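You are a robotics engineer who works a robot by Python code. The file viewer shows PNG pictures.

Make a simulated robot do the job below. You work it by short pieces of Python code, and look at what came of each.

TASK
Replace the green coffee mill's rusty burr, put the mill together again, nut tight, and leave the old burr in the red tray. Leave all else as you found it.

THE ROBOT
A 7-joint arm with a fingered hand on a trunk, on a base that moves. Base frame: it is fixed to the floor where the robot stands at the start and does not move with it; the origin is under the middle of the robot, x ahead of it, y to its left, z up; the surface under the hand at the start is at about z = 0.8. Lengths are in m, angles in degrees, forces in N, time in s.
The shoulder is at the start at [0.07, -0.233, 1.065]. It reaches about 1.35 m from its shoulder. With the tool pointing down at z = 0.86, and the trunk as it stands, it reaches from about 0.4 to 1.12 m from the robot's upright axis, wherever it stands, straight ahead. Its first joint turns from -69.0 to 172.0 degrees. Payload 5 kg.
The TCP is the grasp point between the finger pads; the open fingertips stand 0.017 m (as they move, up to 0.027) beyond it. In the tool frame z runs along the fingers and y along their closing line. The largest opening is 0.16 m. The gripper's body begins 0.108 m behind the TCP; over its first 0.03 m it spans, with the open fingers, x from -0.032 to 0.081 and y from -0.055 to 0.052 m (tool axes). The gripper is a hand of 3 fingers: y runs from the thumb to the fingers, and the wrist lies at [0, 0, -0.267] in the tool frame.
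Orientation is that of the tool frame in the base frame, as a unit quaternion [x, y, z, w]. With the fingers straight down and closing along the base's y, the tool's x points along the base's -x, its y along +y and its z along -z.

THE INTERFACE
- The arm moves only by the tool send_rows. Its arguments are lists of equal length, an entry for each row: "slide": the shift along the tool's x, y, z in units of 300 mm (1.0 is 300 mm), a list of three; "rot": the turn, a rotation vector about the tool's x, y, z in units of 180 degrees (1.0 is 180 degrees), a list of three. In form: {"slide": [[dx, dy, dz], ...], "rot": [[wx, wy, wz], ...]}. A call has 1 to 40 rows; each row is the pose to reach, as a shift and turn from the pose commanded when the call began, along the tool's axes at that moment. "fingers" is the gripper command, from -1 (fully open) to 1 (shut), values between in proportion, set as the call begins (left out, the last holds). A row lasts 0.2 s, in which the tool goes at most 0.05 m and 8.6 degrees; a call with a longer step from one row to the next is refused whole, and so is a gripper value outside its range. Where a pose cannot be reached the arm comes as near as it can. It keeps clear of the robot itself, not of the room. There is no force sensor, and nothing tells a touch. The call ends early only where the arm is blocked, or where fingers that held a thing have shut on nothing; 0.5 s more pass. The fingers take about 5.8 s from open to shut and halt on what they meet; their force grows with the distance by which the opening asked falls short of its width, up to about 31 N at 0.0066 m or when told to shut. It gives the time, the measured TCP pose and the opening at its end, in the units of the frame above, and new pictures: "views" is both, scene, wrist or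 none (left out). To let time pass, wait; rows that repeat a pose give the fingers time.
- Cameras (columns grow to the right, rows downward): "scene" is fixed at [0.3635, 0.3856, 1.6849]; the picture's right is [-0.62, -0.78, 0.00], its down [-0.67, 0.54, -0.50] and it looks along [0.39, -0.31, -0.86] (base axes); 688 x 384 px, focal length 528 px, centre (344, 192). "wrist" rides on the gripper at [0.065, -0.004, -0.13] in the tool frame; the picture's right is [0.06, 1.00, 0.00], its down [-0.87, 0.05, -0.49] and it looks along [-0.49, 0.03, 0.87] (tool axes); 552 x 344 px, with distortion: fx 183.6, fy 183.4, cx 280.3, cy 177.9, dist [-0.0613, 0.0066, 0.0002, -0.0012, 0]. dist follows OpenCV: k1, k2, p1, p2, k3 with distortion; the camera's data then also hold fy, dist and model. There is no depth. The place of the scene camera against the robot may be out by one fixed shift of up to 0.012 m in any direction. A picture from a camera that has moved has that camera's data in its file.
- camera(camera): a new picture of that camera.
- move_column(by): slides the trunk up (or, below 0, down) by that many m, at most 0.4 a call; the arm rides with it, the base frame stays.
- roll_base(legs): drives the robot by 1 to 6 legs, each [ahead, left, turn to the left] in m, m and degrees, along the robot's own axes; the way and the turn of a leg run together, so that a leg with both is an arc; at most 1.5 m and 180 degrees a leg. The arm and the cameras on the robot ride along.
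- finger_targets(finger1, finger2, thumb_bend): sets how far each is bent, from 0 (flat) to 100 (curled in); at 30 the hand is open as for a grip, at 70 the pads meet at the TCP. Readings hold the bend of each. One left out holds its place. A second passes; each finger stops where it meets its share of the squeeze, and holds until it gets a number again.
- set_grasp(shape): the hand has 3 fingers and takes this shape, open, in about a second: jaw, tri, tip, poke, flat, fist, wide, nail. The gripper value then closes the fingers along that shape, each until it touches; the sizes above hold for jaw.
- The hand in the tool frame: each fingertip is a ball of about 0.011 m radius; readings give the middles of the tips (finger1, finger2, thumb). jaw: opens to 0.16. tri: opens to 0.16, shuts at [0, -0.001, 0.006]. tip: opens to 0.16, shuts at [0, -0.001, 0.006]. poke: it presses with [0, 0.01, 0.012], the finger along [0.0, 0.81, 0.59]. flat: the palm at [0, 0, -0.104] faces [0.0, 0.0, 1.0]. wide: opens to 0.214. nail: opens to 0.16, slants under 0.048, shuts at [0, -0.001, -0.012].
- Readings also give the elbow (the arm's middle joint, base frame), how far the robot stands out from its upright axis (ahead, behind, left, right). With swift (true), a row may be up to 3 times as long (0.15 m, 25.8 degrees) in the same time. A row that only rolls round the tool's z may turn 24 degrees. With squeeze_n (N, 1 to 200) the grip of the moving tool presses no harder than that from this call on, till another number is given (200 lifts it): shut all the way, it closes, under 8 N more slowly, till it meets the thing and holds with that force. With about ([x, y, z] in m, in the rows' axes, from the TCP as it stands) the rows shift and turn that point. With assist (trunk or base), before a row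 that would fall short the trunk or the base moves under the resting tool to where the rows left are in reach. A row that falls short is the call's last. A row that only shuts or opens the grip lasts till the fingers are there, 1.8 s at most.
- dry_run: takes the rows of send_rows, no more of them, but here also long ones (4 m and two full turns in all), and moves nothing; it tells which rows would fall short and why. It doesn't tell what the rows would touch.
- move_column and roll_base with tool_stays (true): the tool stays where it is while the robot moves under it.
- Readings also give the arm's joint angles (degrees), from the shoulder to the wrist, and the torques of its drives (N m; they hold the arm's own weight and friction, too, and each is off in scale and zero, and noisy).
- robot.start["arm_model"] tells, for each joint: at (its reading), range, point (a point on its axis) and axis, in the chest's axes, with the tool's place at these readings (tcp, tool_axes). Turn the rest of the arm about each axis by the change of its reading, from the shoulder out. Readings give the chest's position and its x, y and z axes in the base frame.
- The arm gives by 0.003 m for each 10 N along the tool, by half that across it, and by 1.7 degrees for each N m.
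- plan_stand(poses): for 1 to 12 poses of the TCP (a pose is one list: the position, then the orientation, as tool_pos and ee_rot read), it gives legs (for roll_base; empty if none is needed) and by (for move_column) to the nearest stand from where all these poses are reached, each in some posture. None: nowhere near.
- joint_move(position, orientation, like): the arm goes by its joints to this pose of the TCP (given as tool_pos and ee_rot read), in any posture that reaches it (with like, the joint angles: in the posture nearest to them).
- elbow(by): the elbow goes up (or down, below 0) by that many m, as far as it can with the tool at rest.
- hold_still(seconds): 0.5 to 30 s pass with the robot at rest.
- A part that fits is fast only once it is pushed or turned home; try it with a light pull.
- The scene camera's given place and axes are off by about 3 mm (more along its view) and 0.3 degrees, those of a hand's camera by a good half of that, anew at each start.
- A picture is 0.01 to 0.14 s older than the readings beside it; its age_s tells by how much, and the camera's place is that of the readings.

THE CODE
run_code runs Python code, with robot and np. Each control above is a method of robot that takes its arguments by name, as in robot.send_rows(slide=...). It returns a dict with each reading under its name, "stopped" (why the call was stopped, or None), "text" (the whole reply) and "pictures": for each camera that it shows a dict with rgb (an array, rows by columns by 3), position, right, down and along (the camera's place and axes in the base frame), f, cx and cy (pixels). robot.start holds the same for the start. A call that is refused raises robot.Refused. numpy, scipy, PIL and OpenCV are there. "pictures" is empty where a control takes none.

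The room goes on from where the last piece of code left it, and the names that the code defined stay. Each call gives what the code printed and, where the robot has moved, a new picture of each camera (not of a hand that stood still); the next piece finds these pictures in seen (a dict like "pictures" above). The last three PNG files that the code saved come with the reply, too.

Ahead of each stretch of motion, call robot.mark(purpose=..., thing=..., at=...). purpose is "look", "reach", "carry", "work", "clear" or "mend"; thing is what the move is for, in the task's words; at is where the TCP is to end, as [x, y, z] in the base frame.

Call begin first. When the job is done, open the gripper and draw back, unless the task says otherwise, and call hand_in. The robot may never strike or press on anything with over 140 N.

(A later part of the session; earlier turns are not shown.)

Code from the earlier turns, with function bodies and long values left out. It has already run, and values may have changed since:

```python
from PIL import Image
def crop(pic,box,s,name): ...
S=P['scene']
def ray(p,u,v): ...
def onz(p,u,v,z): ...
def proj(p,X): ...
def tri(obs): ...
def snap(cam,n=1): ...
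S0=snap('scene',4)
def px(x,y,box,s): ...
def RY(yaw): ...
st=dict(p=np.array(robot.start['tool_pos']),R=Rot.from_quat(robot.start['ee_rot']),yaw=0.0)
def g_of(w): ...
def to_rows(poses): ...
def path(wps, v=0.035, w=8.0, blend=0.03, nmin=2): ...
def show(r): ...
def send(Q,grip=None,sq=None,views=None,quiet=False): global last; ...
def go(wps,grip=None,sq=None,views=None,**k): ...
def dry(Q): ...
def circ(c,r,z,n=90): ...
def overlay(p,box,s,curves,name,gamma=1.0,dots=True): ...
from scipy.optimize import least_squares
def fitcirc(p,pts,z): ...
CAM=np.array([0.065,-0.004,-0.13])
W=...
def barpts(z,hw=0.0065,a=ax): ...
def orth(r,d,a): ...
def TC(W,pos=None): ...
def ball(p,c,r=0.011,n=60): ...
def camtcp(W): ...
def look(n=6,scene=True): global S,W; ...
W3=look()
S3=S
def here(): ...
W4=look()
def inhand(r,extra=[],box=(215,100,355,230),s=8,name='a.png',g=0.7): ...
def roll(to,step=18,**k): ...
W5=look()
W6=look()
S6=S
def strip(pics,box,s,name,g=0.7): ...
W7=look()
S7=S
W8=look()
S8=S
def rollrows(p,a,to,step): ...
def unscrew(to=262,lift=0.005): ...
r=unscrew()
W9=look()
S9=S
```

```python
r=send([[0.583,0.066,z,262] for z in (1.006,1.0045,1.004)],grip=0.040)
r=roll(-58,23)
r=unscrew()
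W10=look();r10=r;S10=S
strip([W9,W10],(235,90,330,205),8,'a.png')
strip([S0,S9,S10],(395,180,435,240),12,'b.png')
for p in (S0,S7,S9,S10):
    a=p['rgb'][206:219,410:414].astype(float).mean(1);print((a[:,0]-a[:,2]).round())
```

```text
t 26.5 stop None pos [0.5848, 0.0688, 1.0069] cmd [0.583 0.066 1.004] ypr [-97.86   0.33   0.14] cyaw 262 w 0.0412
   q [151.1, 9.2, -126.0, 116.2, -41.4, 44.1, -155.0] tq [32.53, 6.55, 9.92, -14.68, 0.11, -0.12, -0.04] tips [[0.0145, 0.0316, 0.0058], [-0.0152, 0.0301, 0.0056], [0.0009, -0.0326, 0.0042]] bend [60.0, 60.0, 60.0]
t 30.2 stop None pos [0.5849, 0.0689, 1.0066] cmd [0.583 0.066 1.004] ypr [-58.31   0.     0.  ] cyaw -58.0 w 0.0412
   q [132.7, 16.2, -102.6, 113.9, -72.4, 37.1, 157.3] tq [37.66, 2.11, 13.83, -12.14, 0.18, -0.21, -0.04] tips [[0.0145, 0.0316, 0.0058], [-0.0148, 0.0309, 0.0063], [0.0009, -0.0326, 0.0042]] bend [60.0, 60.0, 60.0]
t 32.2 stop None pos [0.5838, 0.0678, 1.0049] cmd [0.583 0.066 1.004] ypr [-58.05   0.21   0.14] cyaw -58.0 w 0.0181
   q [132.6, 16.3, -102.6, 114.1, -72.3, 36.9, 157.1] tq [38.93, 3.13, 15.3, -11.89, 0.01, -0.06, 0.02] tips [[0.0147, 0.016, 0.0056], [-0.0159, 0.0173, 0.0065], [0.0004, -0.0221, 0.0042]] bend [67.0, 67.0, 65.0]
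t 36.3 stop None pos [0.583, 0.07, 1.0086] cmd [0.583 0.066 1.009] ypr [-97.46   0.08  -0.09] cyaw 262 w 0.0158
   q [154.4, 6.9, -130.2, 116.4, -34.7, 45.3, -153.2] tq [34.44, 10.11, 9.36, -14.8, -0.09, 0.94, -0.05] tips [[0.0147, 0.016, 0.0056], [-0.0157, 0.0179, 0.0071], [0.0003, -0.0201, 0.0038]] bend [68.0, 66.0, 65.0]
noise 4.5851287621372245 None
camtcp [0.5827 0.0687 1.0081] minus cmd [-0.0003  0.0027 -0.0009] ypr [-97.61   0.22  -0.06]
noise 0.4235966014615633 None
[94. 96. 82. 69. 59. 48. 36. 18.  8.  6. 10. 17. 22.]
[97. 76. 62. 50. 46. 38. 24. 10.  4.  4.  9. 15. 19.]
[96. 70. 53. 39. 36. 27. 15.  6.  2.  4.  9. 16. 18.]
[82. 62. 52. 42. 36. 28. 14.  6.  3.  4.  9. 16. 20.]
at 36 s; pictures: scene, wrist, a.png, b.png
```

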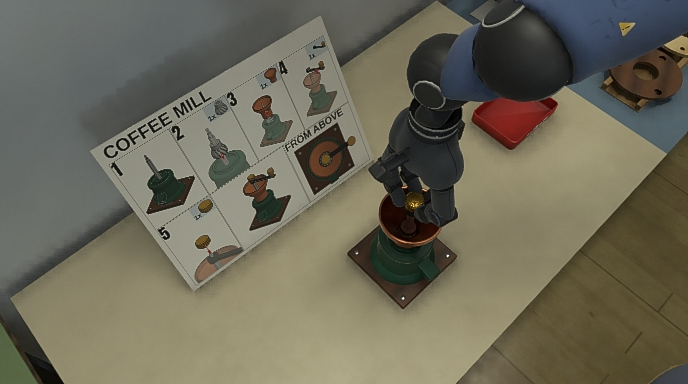

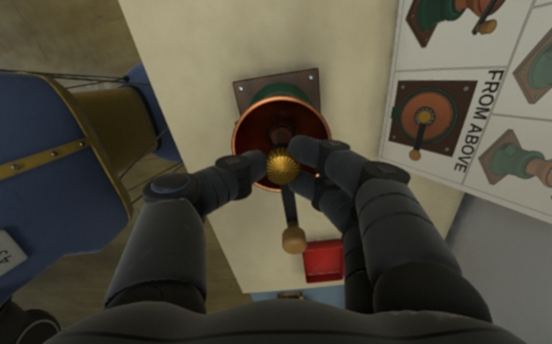

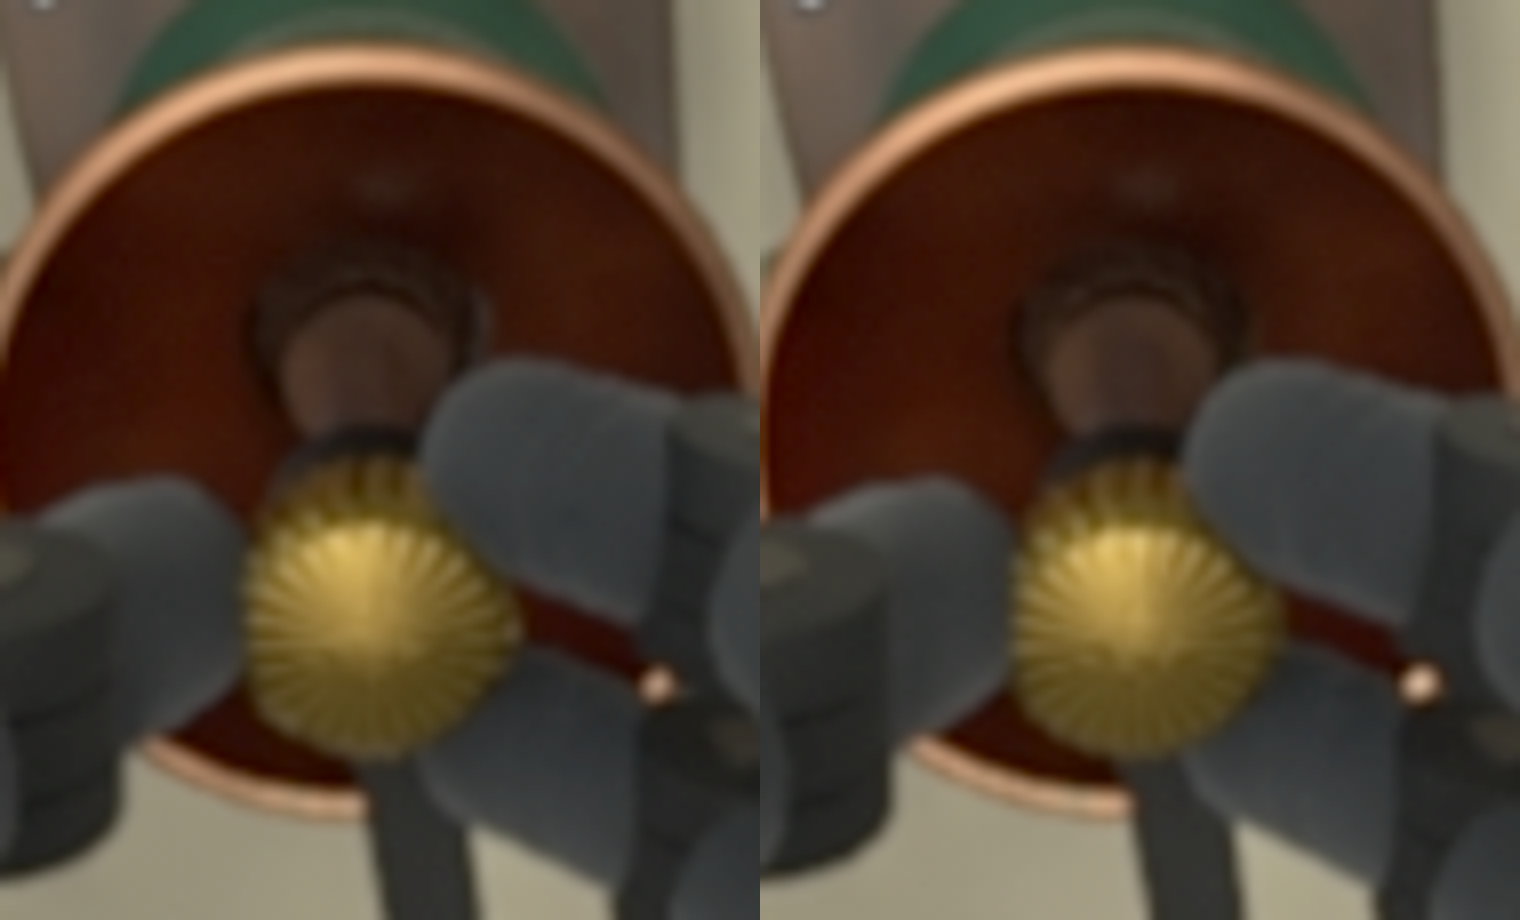

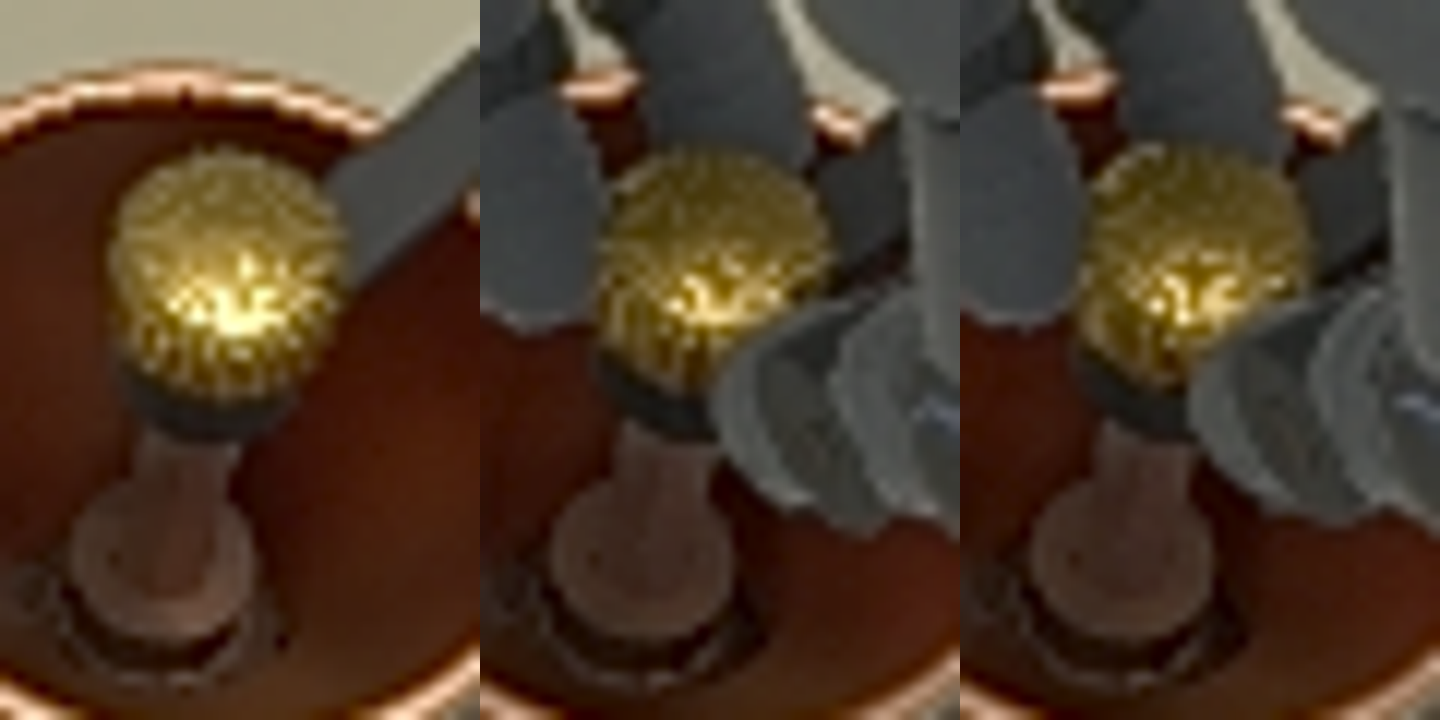

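```python
from scipy.ndimage import map_coordinates, gaussian_filter1d
def samp(img,uv): return map_coordinates(img,[uv[:,1],uv[:,0]],order=3,mode='nearest')
def radial_pts(p,img,c,r,z,angs,dr=0.004,mode='ridge'):
    out=[];rs=np.linspace(r-dr,r+dr,81)
    from scipy.ndimage import spline_filter
    sf=spline_filter(img.astype(float))
    for a in np.radians(angs):
        X=np.c_[c[0]+rs*np.cos(a),c[1]+rs*np.sin(a),np.full(len(rs),z)];uv=proj(p,X)
        v=map_coordinates(sf,[uv[:,1],uv[:,0]],order=3,prefilter=False)
        g={'ridge':gaussian_filter1d(v,3),'fall':-gaussian_filter1d(v,3,order=1),'rise':gaussian_filter1d(v,3,order=1)}[mode]
        i=np.argmax(g)
        if 2<i<78: out.append(uv[i])
    return np.array(out)
def rays(p,uv): return np.array([ray(p,*q)[1] for q in uv])
def fit3(p,uv,r,x0,fixz=False):
    D=rays(p,uv);o=p['position']
    def f(a):
        z=x0[2] if fixz else a[2]; rr=a[2] if fixz else r
        X=o+D*((z-o[2])/D[:,2])[:,None];return np.hypot(X[:,0]-a[0],X[:,1]-a[1])-rr
    s=least_squares(f,[x0[0],x0[1],r if fixz else x0[2]],loss='cauchy',f_scale=0.0002);return s.x,np.median(np.abs(s.fun))
for n,Wk in dict(W3=W3,W4=W4,W5=W5,W6=W6,W7=W7,W8=W8,W9=W9,W10=W10).items():
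    t=TC(Wk);im=Wk['rgb'].astype(float)
    uv=radial_pts(t,im[...,0],[0,0],0.047,0.039,np.r_[-105:70:3,150:205:2],0.004,'rise')
    c,e=fit3(t,uv,0.047,[0,0,0.039])
    uv=radial_pts(t,im[...,1]-im[...,2],[0,0],0.0148,0.0,np.r_[165:225:3],0.003,'fall')
    D=rays(t,uv)
    f=lambda z:np.hypot(*((CAM+D*((z[0]-CAM[2])/D[:,2])[:,None])[:,:2]-c[:2]).T)-0.015
    zn=least_squares(f,[0.0]).x[0]
    p,R=camtcp(Wk)
    print(n,'rim',c*1000,round(e*1000,2),'nut z in tool',round(zn*1000,2),'above rim',round((c[2]-zn)*1000,2),'world rim',p+R.apply(c))
```

```text
W3 rim [-0.5377 -0.2678 40.4084] 0.07 nut z in tool 0.04 above rim 40.37 world rim [0.5833 0.0667 0.9626]
W4 rim [-0.4083 -0.2247 40.299 ] 0.09 nut z in tool -0.52 above rim 40.82 world rim [0.5833 0.0667 0.9626]
W5 rim [-0.721  -0.4534 40.8574] 0.1 nut z in tool -0.21 above rim 41.07 world rim [0.5847 0.0651 0.9639]
W6 rim [-0.5659 -0.6195 41.4007] 0.05 nut z in tool 0.54 above rim 40.86 world rim [0.5843 0.0665 0.9635]
W7 rim [-0.5976 -0.3934 42.1735] 0.07 nut z in tool 1.4 above rim 40.77 world rim [0.5856 0.067  0.9641]
W8 rim [-0.6501 -0.3941 41.571 ] 0.1 nut z in tool 0.07 above rim 41.5 world rim [0.5837 0.0671 0.9626]
W9 rim [-0.0499  0.2803 43.1316] 0.09 nut z in tool 1.5 above rim 41.63 world rim [0.5834 0.0678 0.9646]
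W10 rim [-0.4023  1.0005 44.2566] 0.06 nut z in tool 1.87 above rim 42.39 world rim [0.5836 0.0683 0.9639]
at 36 s; pictures: none, as the robot has not moved
```

```python
def rimnut(Wk,z0=0.042,zn0=0.0,c0=(0,0)):
    t=TC(Wk);im=Wk['rgb'].astype(float)
    uv=radial_pts(t,im[...,0],c0,0.047,z0,np.r_[-105:70:3,150:205:2],0.004,'rise')
    c,e=fit3(t,uv,0.047,[c0[0],c0[1],z0])
    uv=radial_pts(t,im[...,1]-im[...,2],[0,0],0.0148,zn0,np.r_[165:225:3],0.003,'fall')
    D=rays(t,uv)
    f=lambda z:np.hypot(*((CAM+D*((z[0]-CAM[2])/D[:,2])[:,None])[:,:2]-c[:2]).T)-0.015
    zn=least_squares(f,[0.0]).x[0]
    p,R=camtcp(Wk)
    print('rim',c*1000,round(e*1000,2),'nut z in tool',round(zn*1000,2),'above rim',round((c[2]-zn)*1000,2),'world rim',p+R.apply(c))
    return c,zn
r=go([(0.583,0.066,1.012,262)])
W11=look();r11=r;S11=S
rimnut(W11,0.046)
strip([W10,W11],(235,90,330,205),8,'a.png')
strip([S0,S10,S11],(395,180,435,240),12,'b.png')
```

```text
t 37.0 stop None pos [0.584, 0.0693, 1.0088] cmd [0.583 0.066 1.012] ypr [-97.54   0.08  -0.09] cyaw 262.0 w 0.0155
   q [152.6, 8.3, -127.5, 116.2, -38.8, 45.0, -154.4] tq [37.8, 9.5, 11.21, -17.64, -0.03, 0.66, -0.01] tips [[0.0147, 0.016, 0.0056], [-0.0157, 0.0179, 0.0071], [0.0003, -0.0201, 0.0038]] bend [67.0, 66.0, 65.0]
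noise 2.818152270525855 None
camtcp [0.5845 0.0681 1.0088] minus cmd [ 0.0015  0.0021 -0.0032] ypr [-97.57   0.34  -0.17]
noise 0.423667888000646 None
rim [-0.4505  1.2654 45.1129] 0.06 nut z in tool 3.18 above rim 41.94 world rim [0.5856 0.0677 0.9637]
at 37 s; pictures: scene, wrist, a.png, b.png
```

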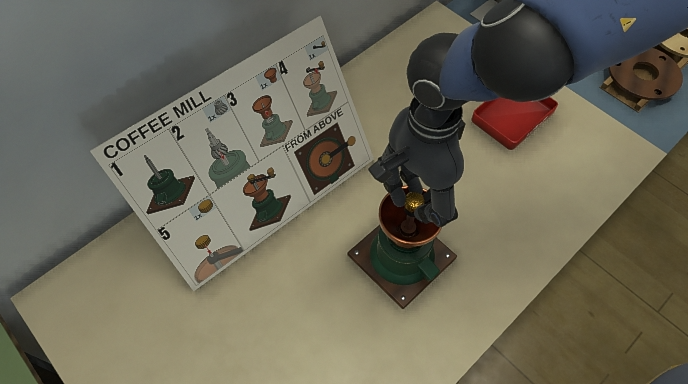

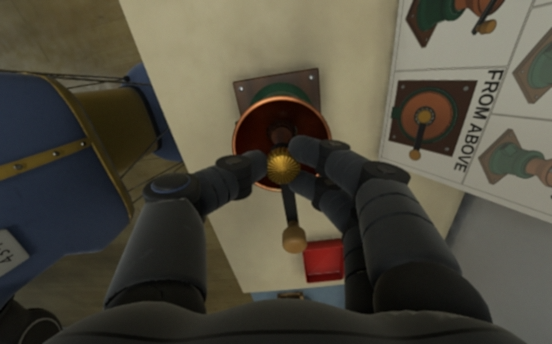

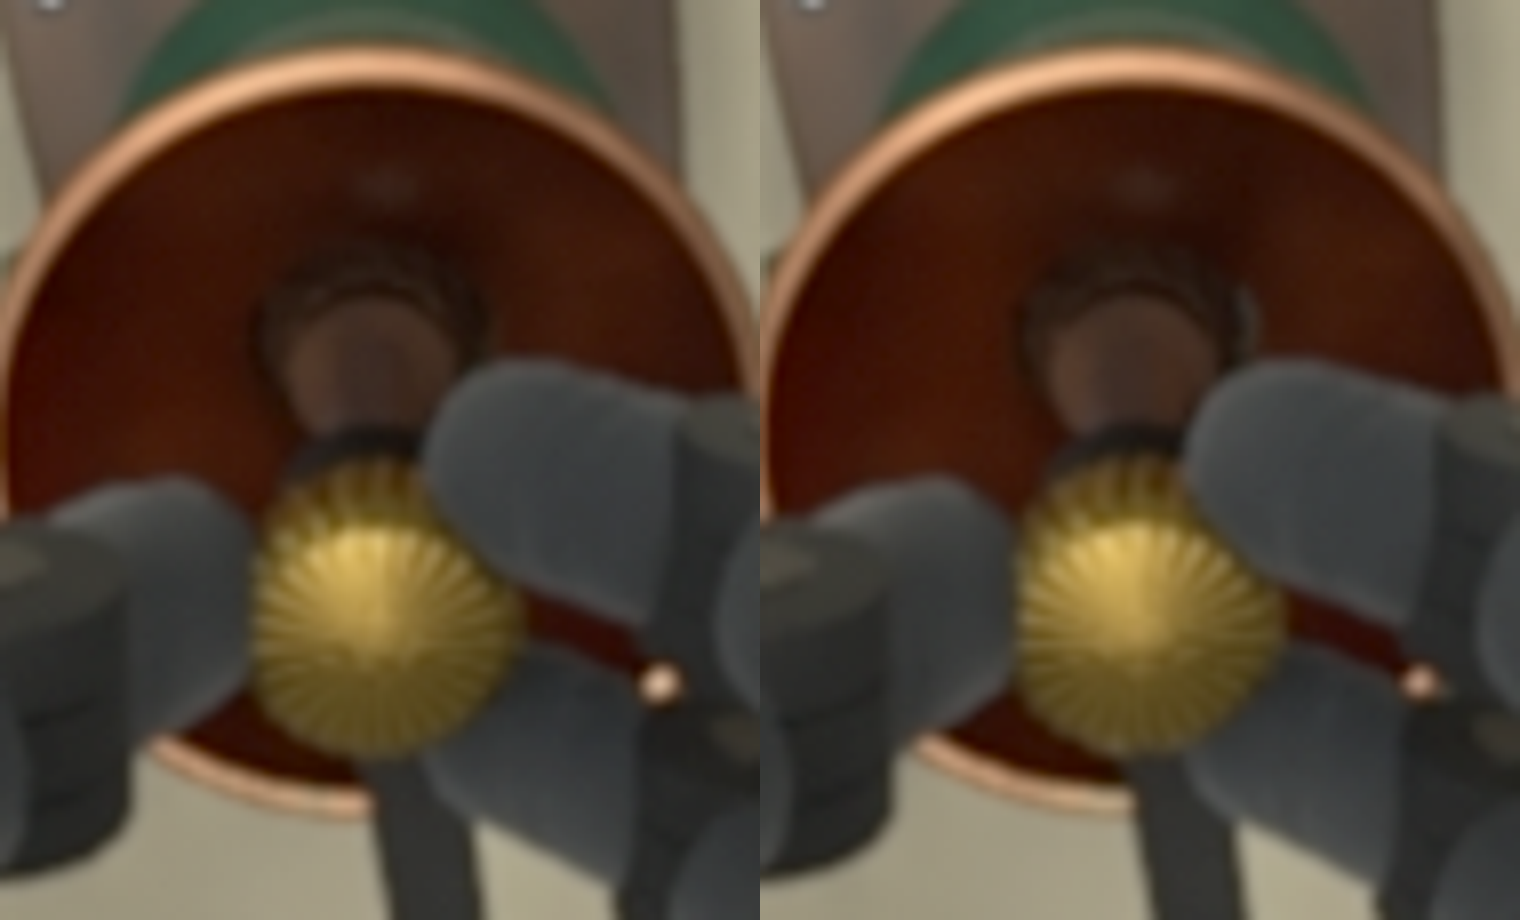

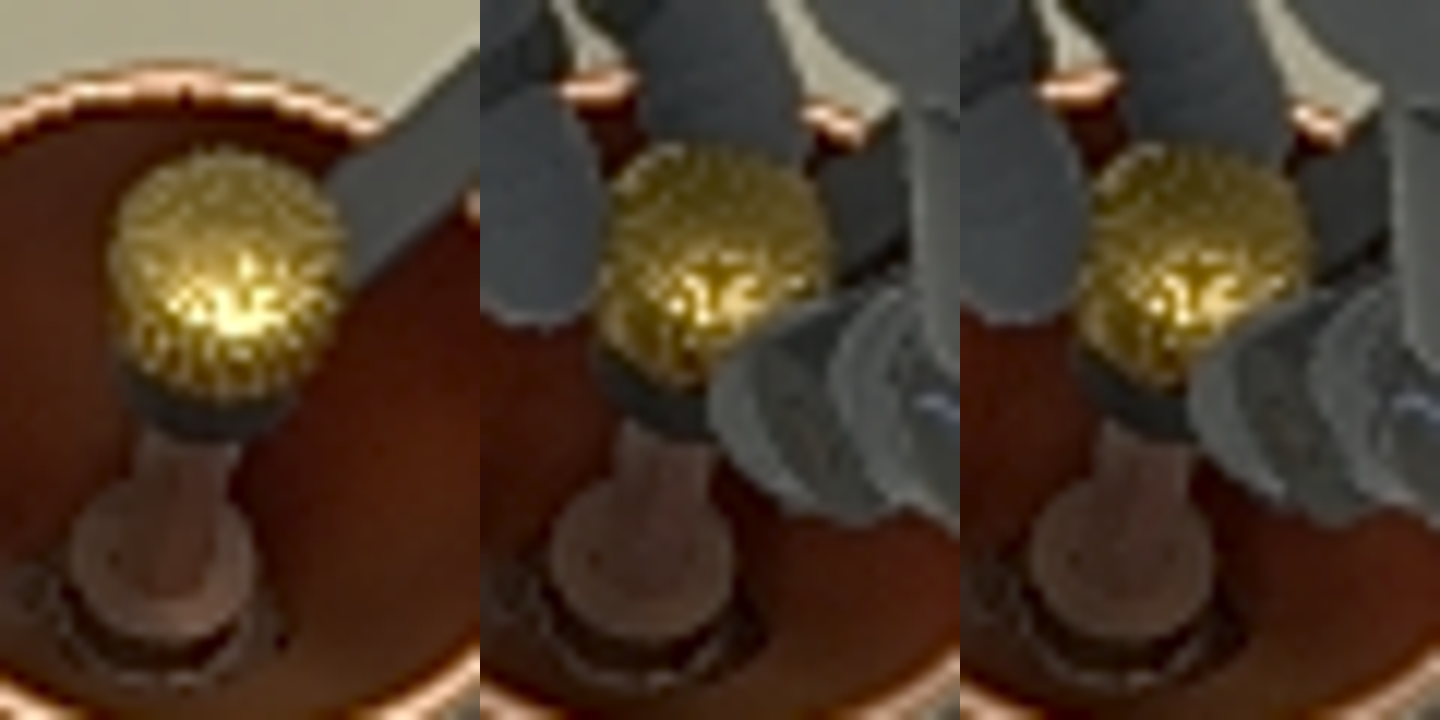

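```python
def knurl(Wk,guess=(0,0),z=0.0,pr=True):
    t=TC(Wk);im=np.log(Wk['rgb'][...,:2].astype(float).mean(2)+5)
    from scipy.ndimage import spline_filter
    sf=spline_filter(im)
    a=np.radians(np.arange(0,360,1.0));best=[]
    for dx in np.arange(-0.002,0.0021,0.00025):
      for dy in np.arange(-0.002,0.0021,0.00025):
        v=0
        for rr in (0.008,0.009,0.010,0.011):
            uv=proj(t,np.c_[guess[0]+dx+rr*np.cos(a),guess[1]+dy+rr*np.sin(a),np.full(360,z)])
            v=v+map_coordinates(sf,[uv[:,1],uv[:,0]],order=3,prefilter=False)
        F=np.fft.rfft(v);k=20+np.argmax(np.abs(F[20:50]))
        best.append((abs(F[k]),k,np.degrees(np.angle(F[k])),guess[0]+dx,guess[1]+dy))
    b=max(best)
    if pr: print('amp %.1f k %d phase %.0f centre %.2f %.2f'%(b[0],b[1],b[2],b[3]*1e3,b[4]*1e3))
    return b
for Wk in (W3,W4,W5,W6,W7,W8,W9,W10,W11): knurl(Wk)
```

```text
amp 25.7 k 20 phase 46 centre 1.25 -1.25
amp 32.4 k 20 phase 69 centre 1.50 -0.75
amp 29.6 k 20 phase -142 centre -0.25 -1.50
amp 29.3 k 24 phase -9 centre -2.00 0.00
amp 35.1 k 24 phase -3 centre -1.75 0.00
amp 23.6 k 20 phase -108 centre 1.50 -0.50
amp 37.7 k 24 phase 126 centre -1.00 0.75
amp 36.2 k 24 phase 138 centre -1.25 1.50
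amp 37.9 k 24 phase 138 centre -0.75 1.50
at 37 s; pictures: none, as the robot has not moved
```

```python
def unwrap(Wk,c,z,r0=0.004,r1=0.016):
    t=TC(Wk);a=np.radians(np.arange(0,360,0.25));rs=np.linspace(r0,r1,120)
    X=np.stack([c[0]+rs[:,None]*np.cos(a),c[1]+rs[:,None]*np.sin(a),np.full((len(rs),len(a)),z)],-1).reshape(-1,3)
    uv=proj(t,X);im=np.log(Wk['rgb'][...,:2].astype(float).mean(2)+5)
    v=samp(im,uv).reshape(len(rs),-1);v=v-gaussian_filter1d(v,30,axis=1,mode='wrap')
    F=np.fft.rfft(v[50:85].mean(0));k=16+np.argmax(abs(F[16:50]));print(k,np.degrees(np.angle(F[k])).round(),abs(F[22:34]).round())
    return np.clip(128+v*700,0,255).astype(np.uint8)
L=[]
for Wk in (W3,W4,W5,W6,W7,W8,W9,W10,W11):
    c,zn=rimnut(Wk);L.append(unwrap(Wk,c,zn-0.002))
Image.fromarray(np.vstack(L)).save('a.png')
```

```text
rim [-0.5356 -0.2836 40.3916] 0.07 nut z in tool 0.04 above rim 40.35 world rim [0.5833 0.0667 0.9626]
25 146.0 [15. 14. 13. 22.  9.  2.  2.  3.  1.  1.  0.  1.]
rim [-0.4084 -0.2195 40.3174] 0.09 nut z in tool -0.53 above rim 40.84 world rim [0.5833 0.0667 0.9626]
25 137.0 [16. 21.  8. 24. 14.  6.  2.  4.  2.  1.  0.  1.]
rim [-0.7147 -0.4453 40.8362] 0.1 nut z in tool -0.23 above rim 41.06 world rim [0.5847 0.0651 0.9639]
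24 -20.0 [ 9. 28. 39.  8.  7. 14.  9.  2.  2.  1.  1.  1.]
rim [-0.5759 -0.6203 41.4244] 0.06 nut z in tool 0.55 above rim 40.87 world rim [0.5843 0.0665 0.9635]
25 -171.0 [25. 23. 13. 31. 12.  1.  3.  1.  1.  1.  1.  0.]
rim [-0.6082 -0.3898 42.2194] 0.05 nut z in tool 1.42 above rim 40.8 world rim [0.5856 0.067  0.9641]
25 -165.0 [22. 24.  7. 35.  9.  1.  1.  1.  1.  2.  0.  0.]
rim [-0.6513 -0.4061 41.5322] 0.1 nut z in tool 0.08 above rim 41.46 world rim [0.5837 0.0671 0.9627]
25 -90.0 [14. 15. 15. 17.  9.  4.  1.  2.  1.  0.  0.  1.]
rim [-0.0306  0.303  43.0462] 0.07 nut z in tool 1.46 above rim 41.58 world rim [0.5835 0.0678 0.9647]
25 -30.0 [23. 33.  6. 37. 10.  2.  2.  3.  1.  1.  0.  1.]
rim [-0.395   0.9831 44.2663] 0.06 nut z in tool 1.86 above rim 42.4 world rim [0.5836 0.0683 0.9639]
25 -18.0 [20. 31.  6. 35.  5.  4.  1.  1.  1.  1.  1.  1.]
rim [-0.4536  1.2817 45.072 ] 0.06 nut z in tool 3.17 above rim 41.9 world rim [0.5856 0.0677 0.9637]
25 -19.0 [26. 31.  6. 33.  5.  4.  1.  2.  1.  1.  0.  0.]
at 37 s; pictures: a.png
```

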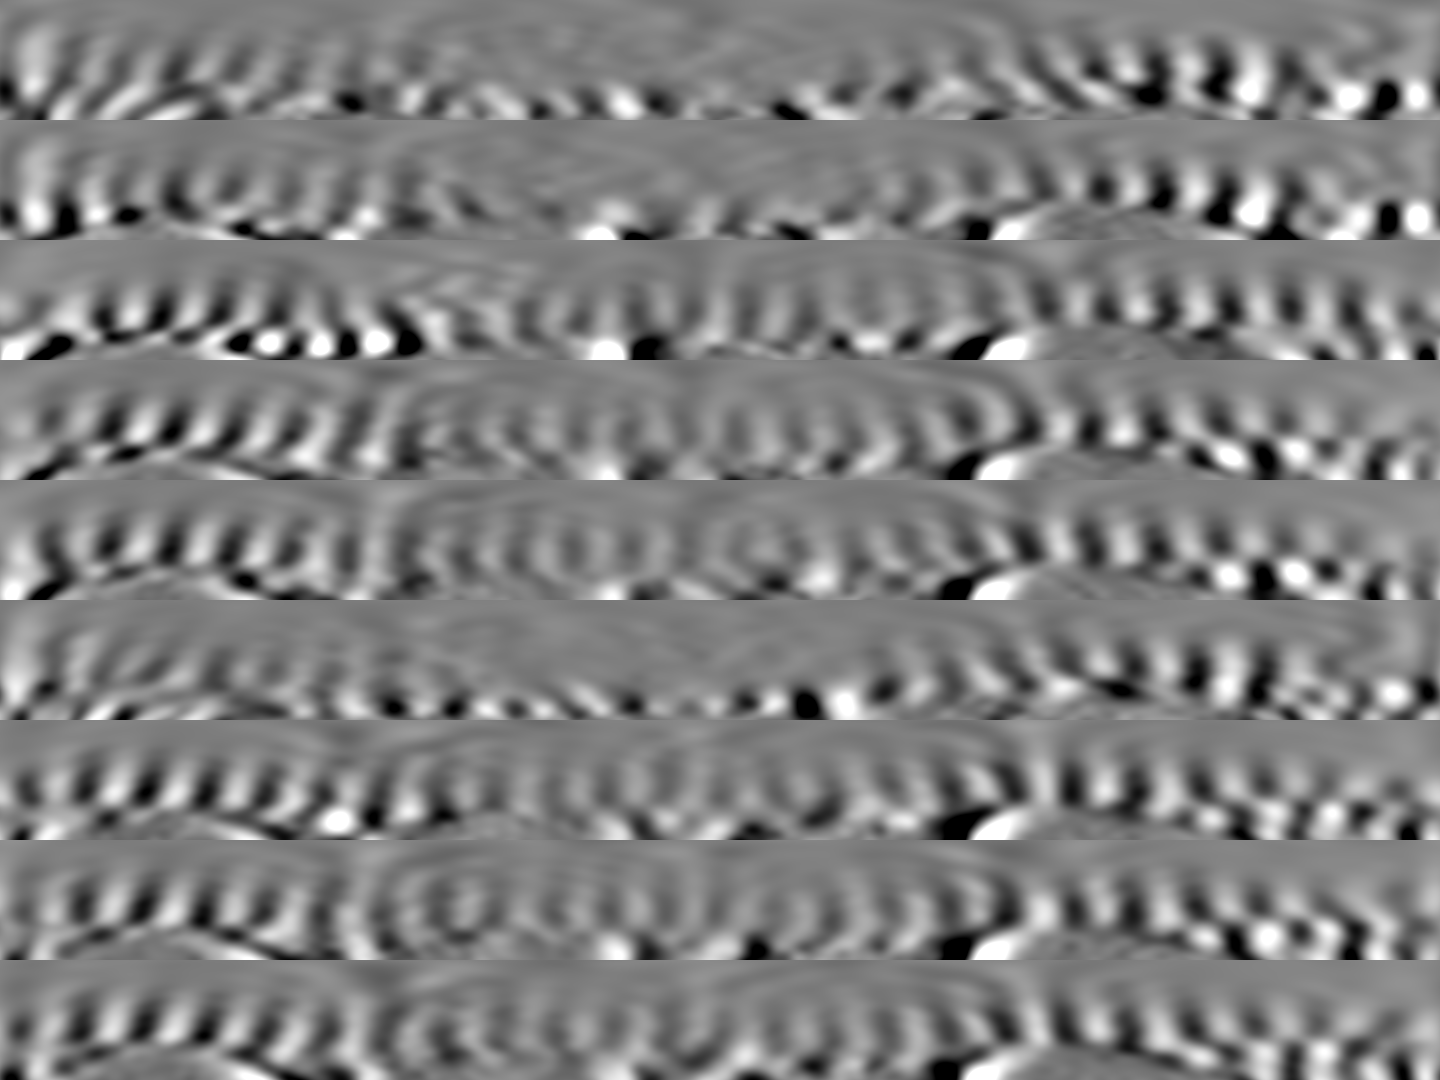

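```python
r=send([[0.583,0.066,z,262] for z in (1.007,1.003,1.002)],grip=0.040)
W12=look();S12=S;c,zn=rimnut(W12);L=[unwrap(W12,c,zn-0.002)]
r=roll(-60.5,23)
W13=look();S13=S;c,zn=rimnut(W13);L.append(unwrap(W13,c,zn-0.002))
strip([W3,W8,W13,W12],(255,130,307,195),8,'a.png')
strip([S0,S8,S12,S13],(400,188,428,222),14,'b.png')
for p in (S0,S3,S8,S12,S13):
    a=p['rgb'][206:219,410:414].astype(float).mean(1);print((a[:,0]-a[:,2]).round())
```

```text
t 38.1 stop None pos [0.5822, 0.0686, 1.0059] cmd [0.583 0.066 1.002] ypr [-98.03   0.16  -0.01] cyaw 262 w 0.0398
   q [152.2, 8.3, -127.6, 116.2, -38.9, 44.6, -154.2] tq [32.76, 6.55, 9.46, -14.81, 0.07, -0.24, 0.04] tips [[0.015, 0.031, 0.0063], [-0.0151, 0.0306, 0.0073], [-0.001, -0.0322, 0.0053]] bend [60.0, 60.0, 60.0]
noise 4.1856554666256125 None
camtcp [0.5836 0.0678 1.0051] minus cmd [0.0006 0.0018 0.0031] ypr [-97.9    0.17  -0.09]
noise 0.42284336139373385 None
rim [-0.0284  1.0758 41.4644] 0.05 nut z in tool -1.27 above rim 42.73 world rim [0.5846 0.0677 0.9636]
23 120.0 [18. 33. 14. 32.  7.  5.  3.  2.  0.  0.  1.  0.]
t 41.8 stop None pos [0.583, 0.0682, 1.0035] cmd [0.583 0.066 1.002] ypr [-60.67   0.06   0.1 ] cyaw -60.5 w 0.0399
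   q [133.2, 16.0, -103.7, 114.2, -71.1, 37.0, 160.0] tq [38.44, 2.82, 15.12, -11.12, 0.05, -0.08, 0.08] tips [[0.015, 0.031, 0.0063], [-0.0147, 0.0312, 0.0066], [-0.001, -0.0322, 0.0053]] bend [60.0, 60.0, 60.0]
noise 1.9782160557702224 None
camtcp [0.5838 0.0671 1.004 ] minus cmd [0.0008 0.0011 0.002 ] ypr [-60.64  -0.04   0.12]
noise 0.42323512193152457 None
rim [-0.1004 -0.3303 39.9687] 0.09 nut z in tool -2.24 above rim 42.21 world rim [0.5837 0.0668 0.964 ]
24 123.0 [14. 13. 26. 13.  9.  3.  1.  3.  0.  0.  1.  0.]
[94. 96. 82. 69. 59. 48. 36. 18.  8.  6. 10. 17. 22.]
[100.  84.  70.  62.  56.  49.  36.  17.   5.   3.   7.  13.  17.]
[102.  81.  68.  57.  52.  44.  30.  13.   4.   4.   9.  15.  18.]
[83. 62. 54. 48. 44. 34. 18.  6.  2.  4.  9. 15. 19.]
[84. 62. 54. 47. 44. 33. 18.  6.  2.  4.  9. 16. 18.]
at 42 s; pictures: scene, wrist, a.png, b.png
```

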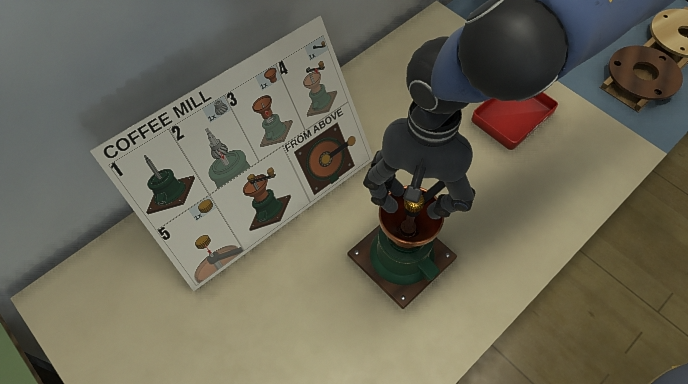

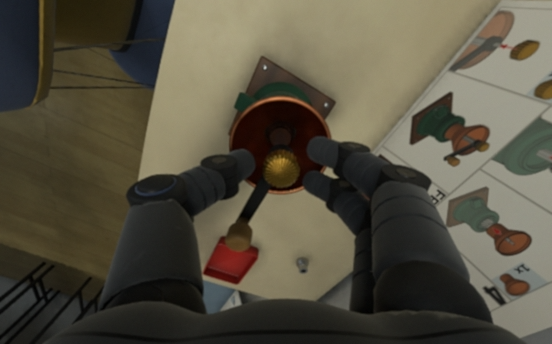

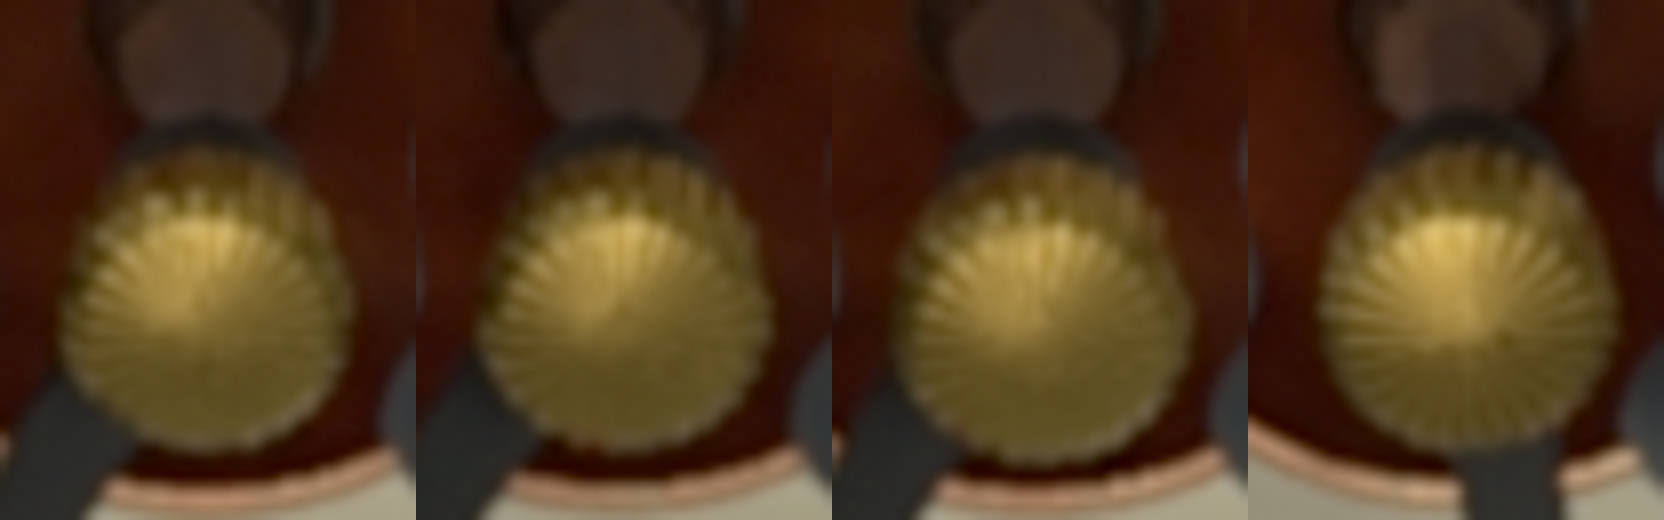

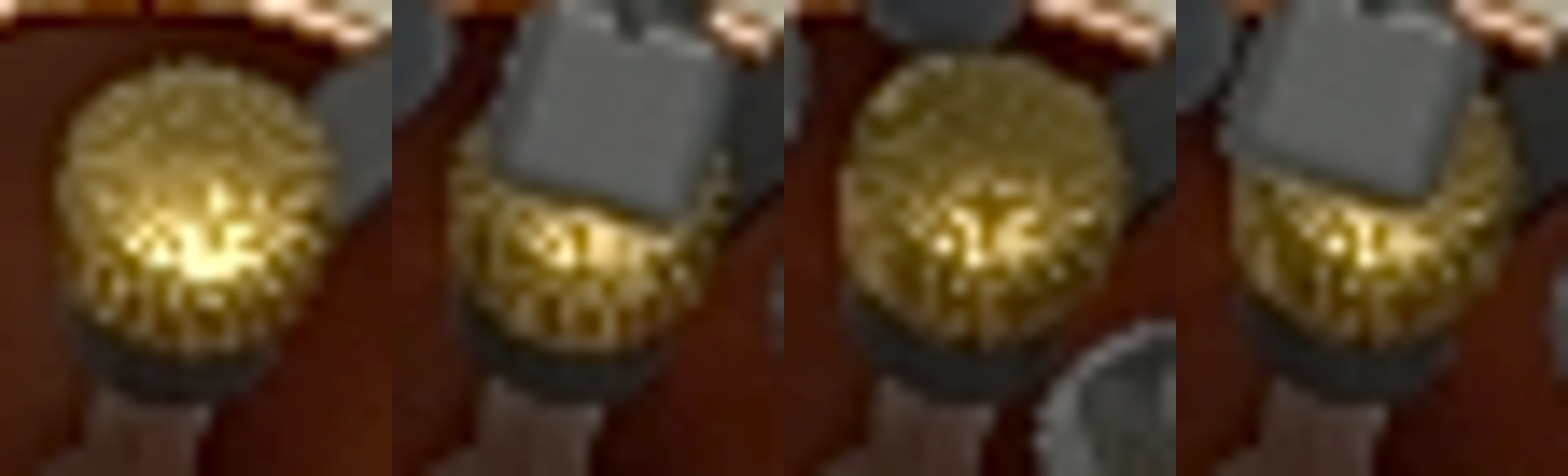

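```python
def prof(*ps):
    for p in ps:
        a=p['rgb'][204:219,410:414].astype(float).mean(1);print((a[:,0]-a[:,2]).round())
r=unscrew(262,0.007)
W14=look();S14=S;c,zn=rimnut(W14,0.044,-0.001);unwrap(W14,c,zn-0.002)
strip([W11,W14],(235,90,330,205),8,'a.png')
strip([S0,S11,S14],(395,180,435,240),12,'b.png');prof(S7,S9,S11,S14)
```

```text
t 43.7 stop None pos [0.5841, 0.0671, 1.0036] cmd [0.583 0.066 1.002] ypr [-60.51   0.26  -0.02] cyaw -60.5 w 0.0167
   q [133.1, 16.1, -103.6, 114.3, -71.1, 36.9, 160.0] tq [39.09, 3.44, 14.58, -13.48, -0.19, -0.91, -0.02] tips [[0.0151, 0.0156, 0.0062], [-0.0153, 0.0173, 0.0055], [-0.0007, -0.0211, 0.0049]] bend [68.0, 67.0, 65.0]
t 47.8 stop None pos [0.5831, 0.0677, 1.0085] cmd [0.583 0.066 1.009] ypr [-97.87   0.17   0.15] cyaw 262 w 0.0163
   q [153.6, 7.5, -129.1, 116.5, -36.5, 44.8, -153.5] tq [38.38, 12.21, 9.14, -19.31, -0.87, -0.15, 0.15] tips [[0.0151, 0.0156, 0.0062], [-0.0153, 0.0173, 0.0055], [-0.0007, -0.0211, 0.0049]] bend [67.0, 67.0, 65.0]
noise 1.46135525256935 None
camtcp [0.5821 0.0687 1.0066] minus cmd [-0.0009  0.0027 -0.0024] ypr [-97.8    0.27   0.14]
noise 0.4239372627987726 None
rim [ 0.029   0.919  43.0855] 0.05 nut z in tool 0.11 above rim 42.97 world rim [0.5832 0.0688 0.9635]
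22 -54.0 [29. 15. 23. 27. 15.  2.  4.  3.  2.  1.  1.  1.]
[100. 106.  97.  76.  62.  50.  46.  38.  24.  10.   4.   4.   9.  15.
  19.]
[104. 108.  96.  70.  53.  39.  36.  27.  15.   6.   2.   4.   9.  16.
  18.]
[103.  99.  83.  62.  52.  44.  38.  29.  14.   5.   2.   4.   9.  16.
  20.]
[99. 91. 76. 60. 57. 55. 48. 33. 16.  6.  3.  4. 10. 16. 19.]
at 48 s; pictures: scene, wrist, a.png, b.png
```

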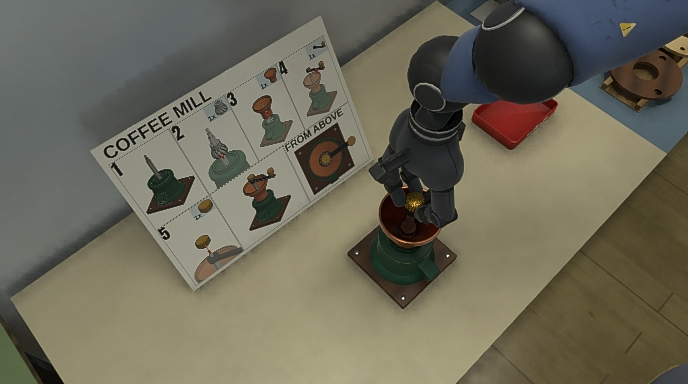

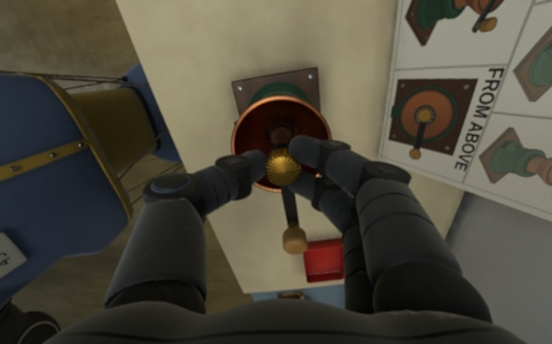

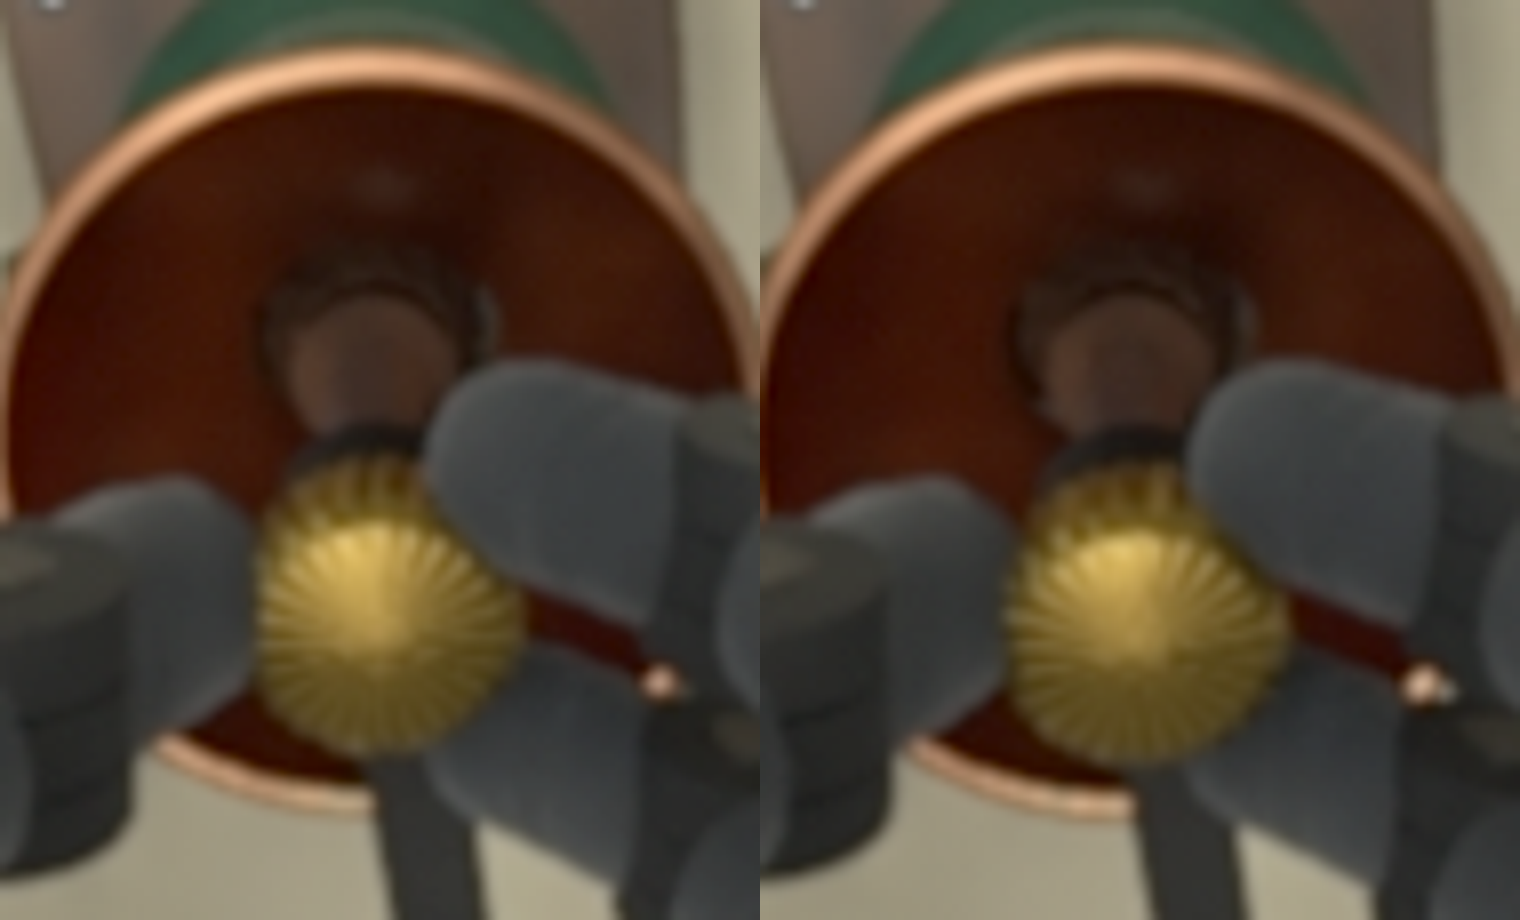

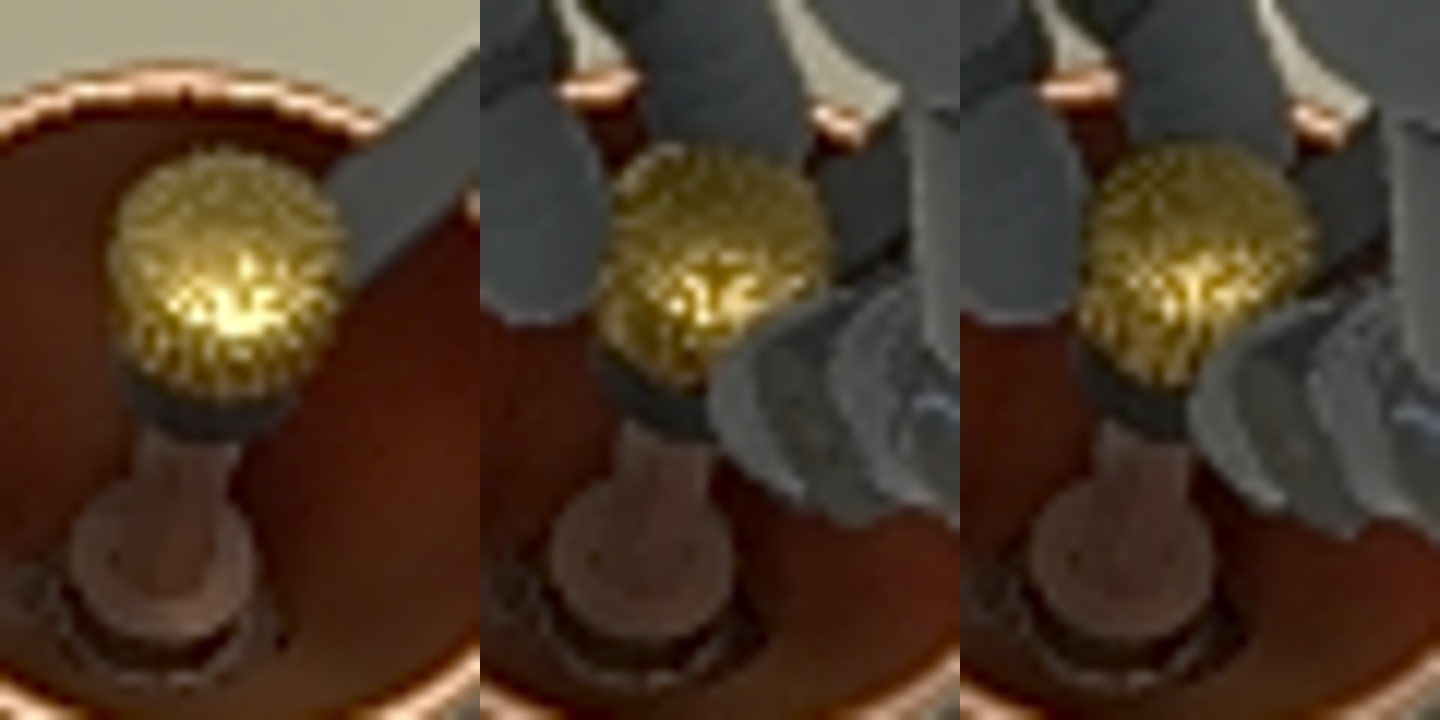

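```python
zc=1.002;turned=322+320+320+322.5;HIST=[]
def stroke():
    global zc,turned
    zc+=0.0007
    send([[0.583,0.066,z,262] for z in (zc+0.003,zc+0.001,zc)],grip=0.040,quiet=True)
    roll(-62,23,quiet=True)
    Wa=look(4);Sa=S;c0,z0=rimnut(Wa,0.042,-0.002)
    r=unscrew(262,0.007);turned+=324
    Wb=look(4);c1,z1=rimnut(Wb,c0[2]+0.004,-0.001)
    HIST.append((Wa,Sa,Wb,S));prof(Sa,S)
    d=(c1[2]-z1)-(c0[2]-z0);print('RISE',d*1000,'turned',turned)
    return d>0.0018 or r['stopped']
for i in range(2):
    if stroke(): break
strip([W14,W],(235,90,330,205),8,'a.png')
strip([S0,S14,S],(395,180,435,240),12,'b.png')
```

```text
noise 4.08972859890597 None
camtcp [0.5812 0.0664 1.0051] minus cmd [-0.0018  0.0004  0.0024] ypr [-61.99  -0.01   0.11]
noise 0.4244230206314599 None
rim [-0.2488  1.0995 41.2347] 0.08 nut z in tool -3.31 above rim 44.55 world rim [0.5823 0.0667 0.9639]
t 54.2 stop None pos [0.5836, 0.0673, 1.0048] cmd [0.583  0.066  1.0027] ypr [-62.01  -0.1    0.06] cyaw -62.0 w 0.0172
   q [132.6, 16.2, -102.7, 114.1, -72.3, 36.7, 161.1] tq [39.08, 2.76, 15.63, -11.53, 0.17, -0.21, 0.06] tips [[0.0143, 0.0163, 0.0059], [-0.0144, 0.0172, 0.0055], [-0.0001, -0.0221, 0.0049]] bend [67.0, 67.0, 64.0]
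t 58.4 stop None pos [0.5833, 0.0693, 1.011] cmd [0.583  0.066  1.0097] ypr [-98.19   0.24  -0.1 ] cyaw 262 w 0.017
   q [153.1, 8.0, -128.2, 116.2, -37.9, 45.1, -153.7] tq [31.66, 7.94, 8.79, -13.73, 0.19, 0.01, 0.12] tips [[0.0143, 0.0163, 0.0059], [-0.0147, 0.0173, 0.0066], [0.0008, -0.0209, 0.0035]] bend [68.0, 67.0, 65.0]
noise 2.7031845422770067 None
camtcp [0.5828 0.0667 1.0109] minus cmd [-0.0002  0.0007  0.0012] ypr [-98.04   0.33   0.08]
noise 0.4234414112968346 None
rim [ 0.1805  1.1906 47.0365] 0.06 nut z in tool -1.58 above rim 48.62 world rim [0.5841 0.067  0.9639]
[100.  95.  78.  65.  64.  63.  55.  40.  20.   7.   3.   4.   9.  15.
  18.]
[75. 70. 65. 59. 45. 25. 10.  2.  1.  0.  2.  3.  9. 16. 18.]
RISE 4.072796136655232 turned 1608.5
at 58 s; pictures: scene, wrist, a.png, b.png
```

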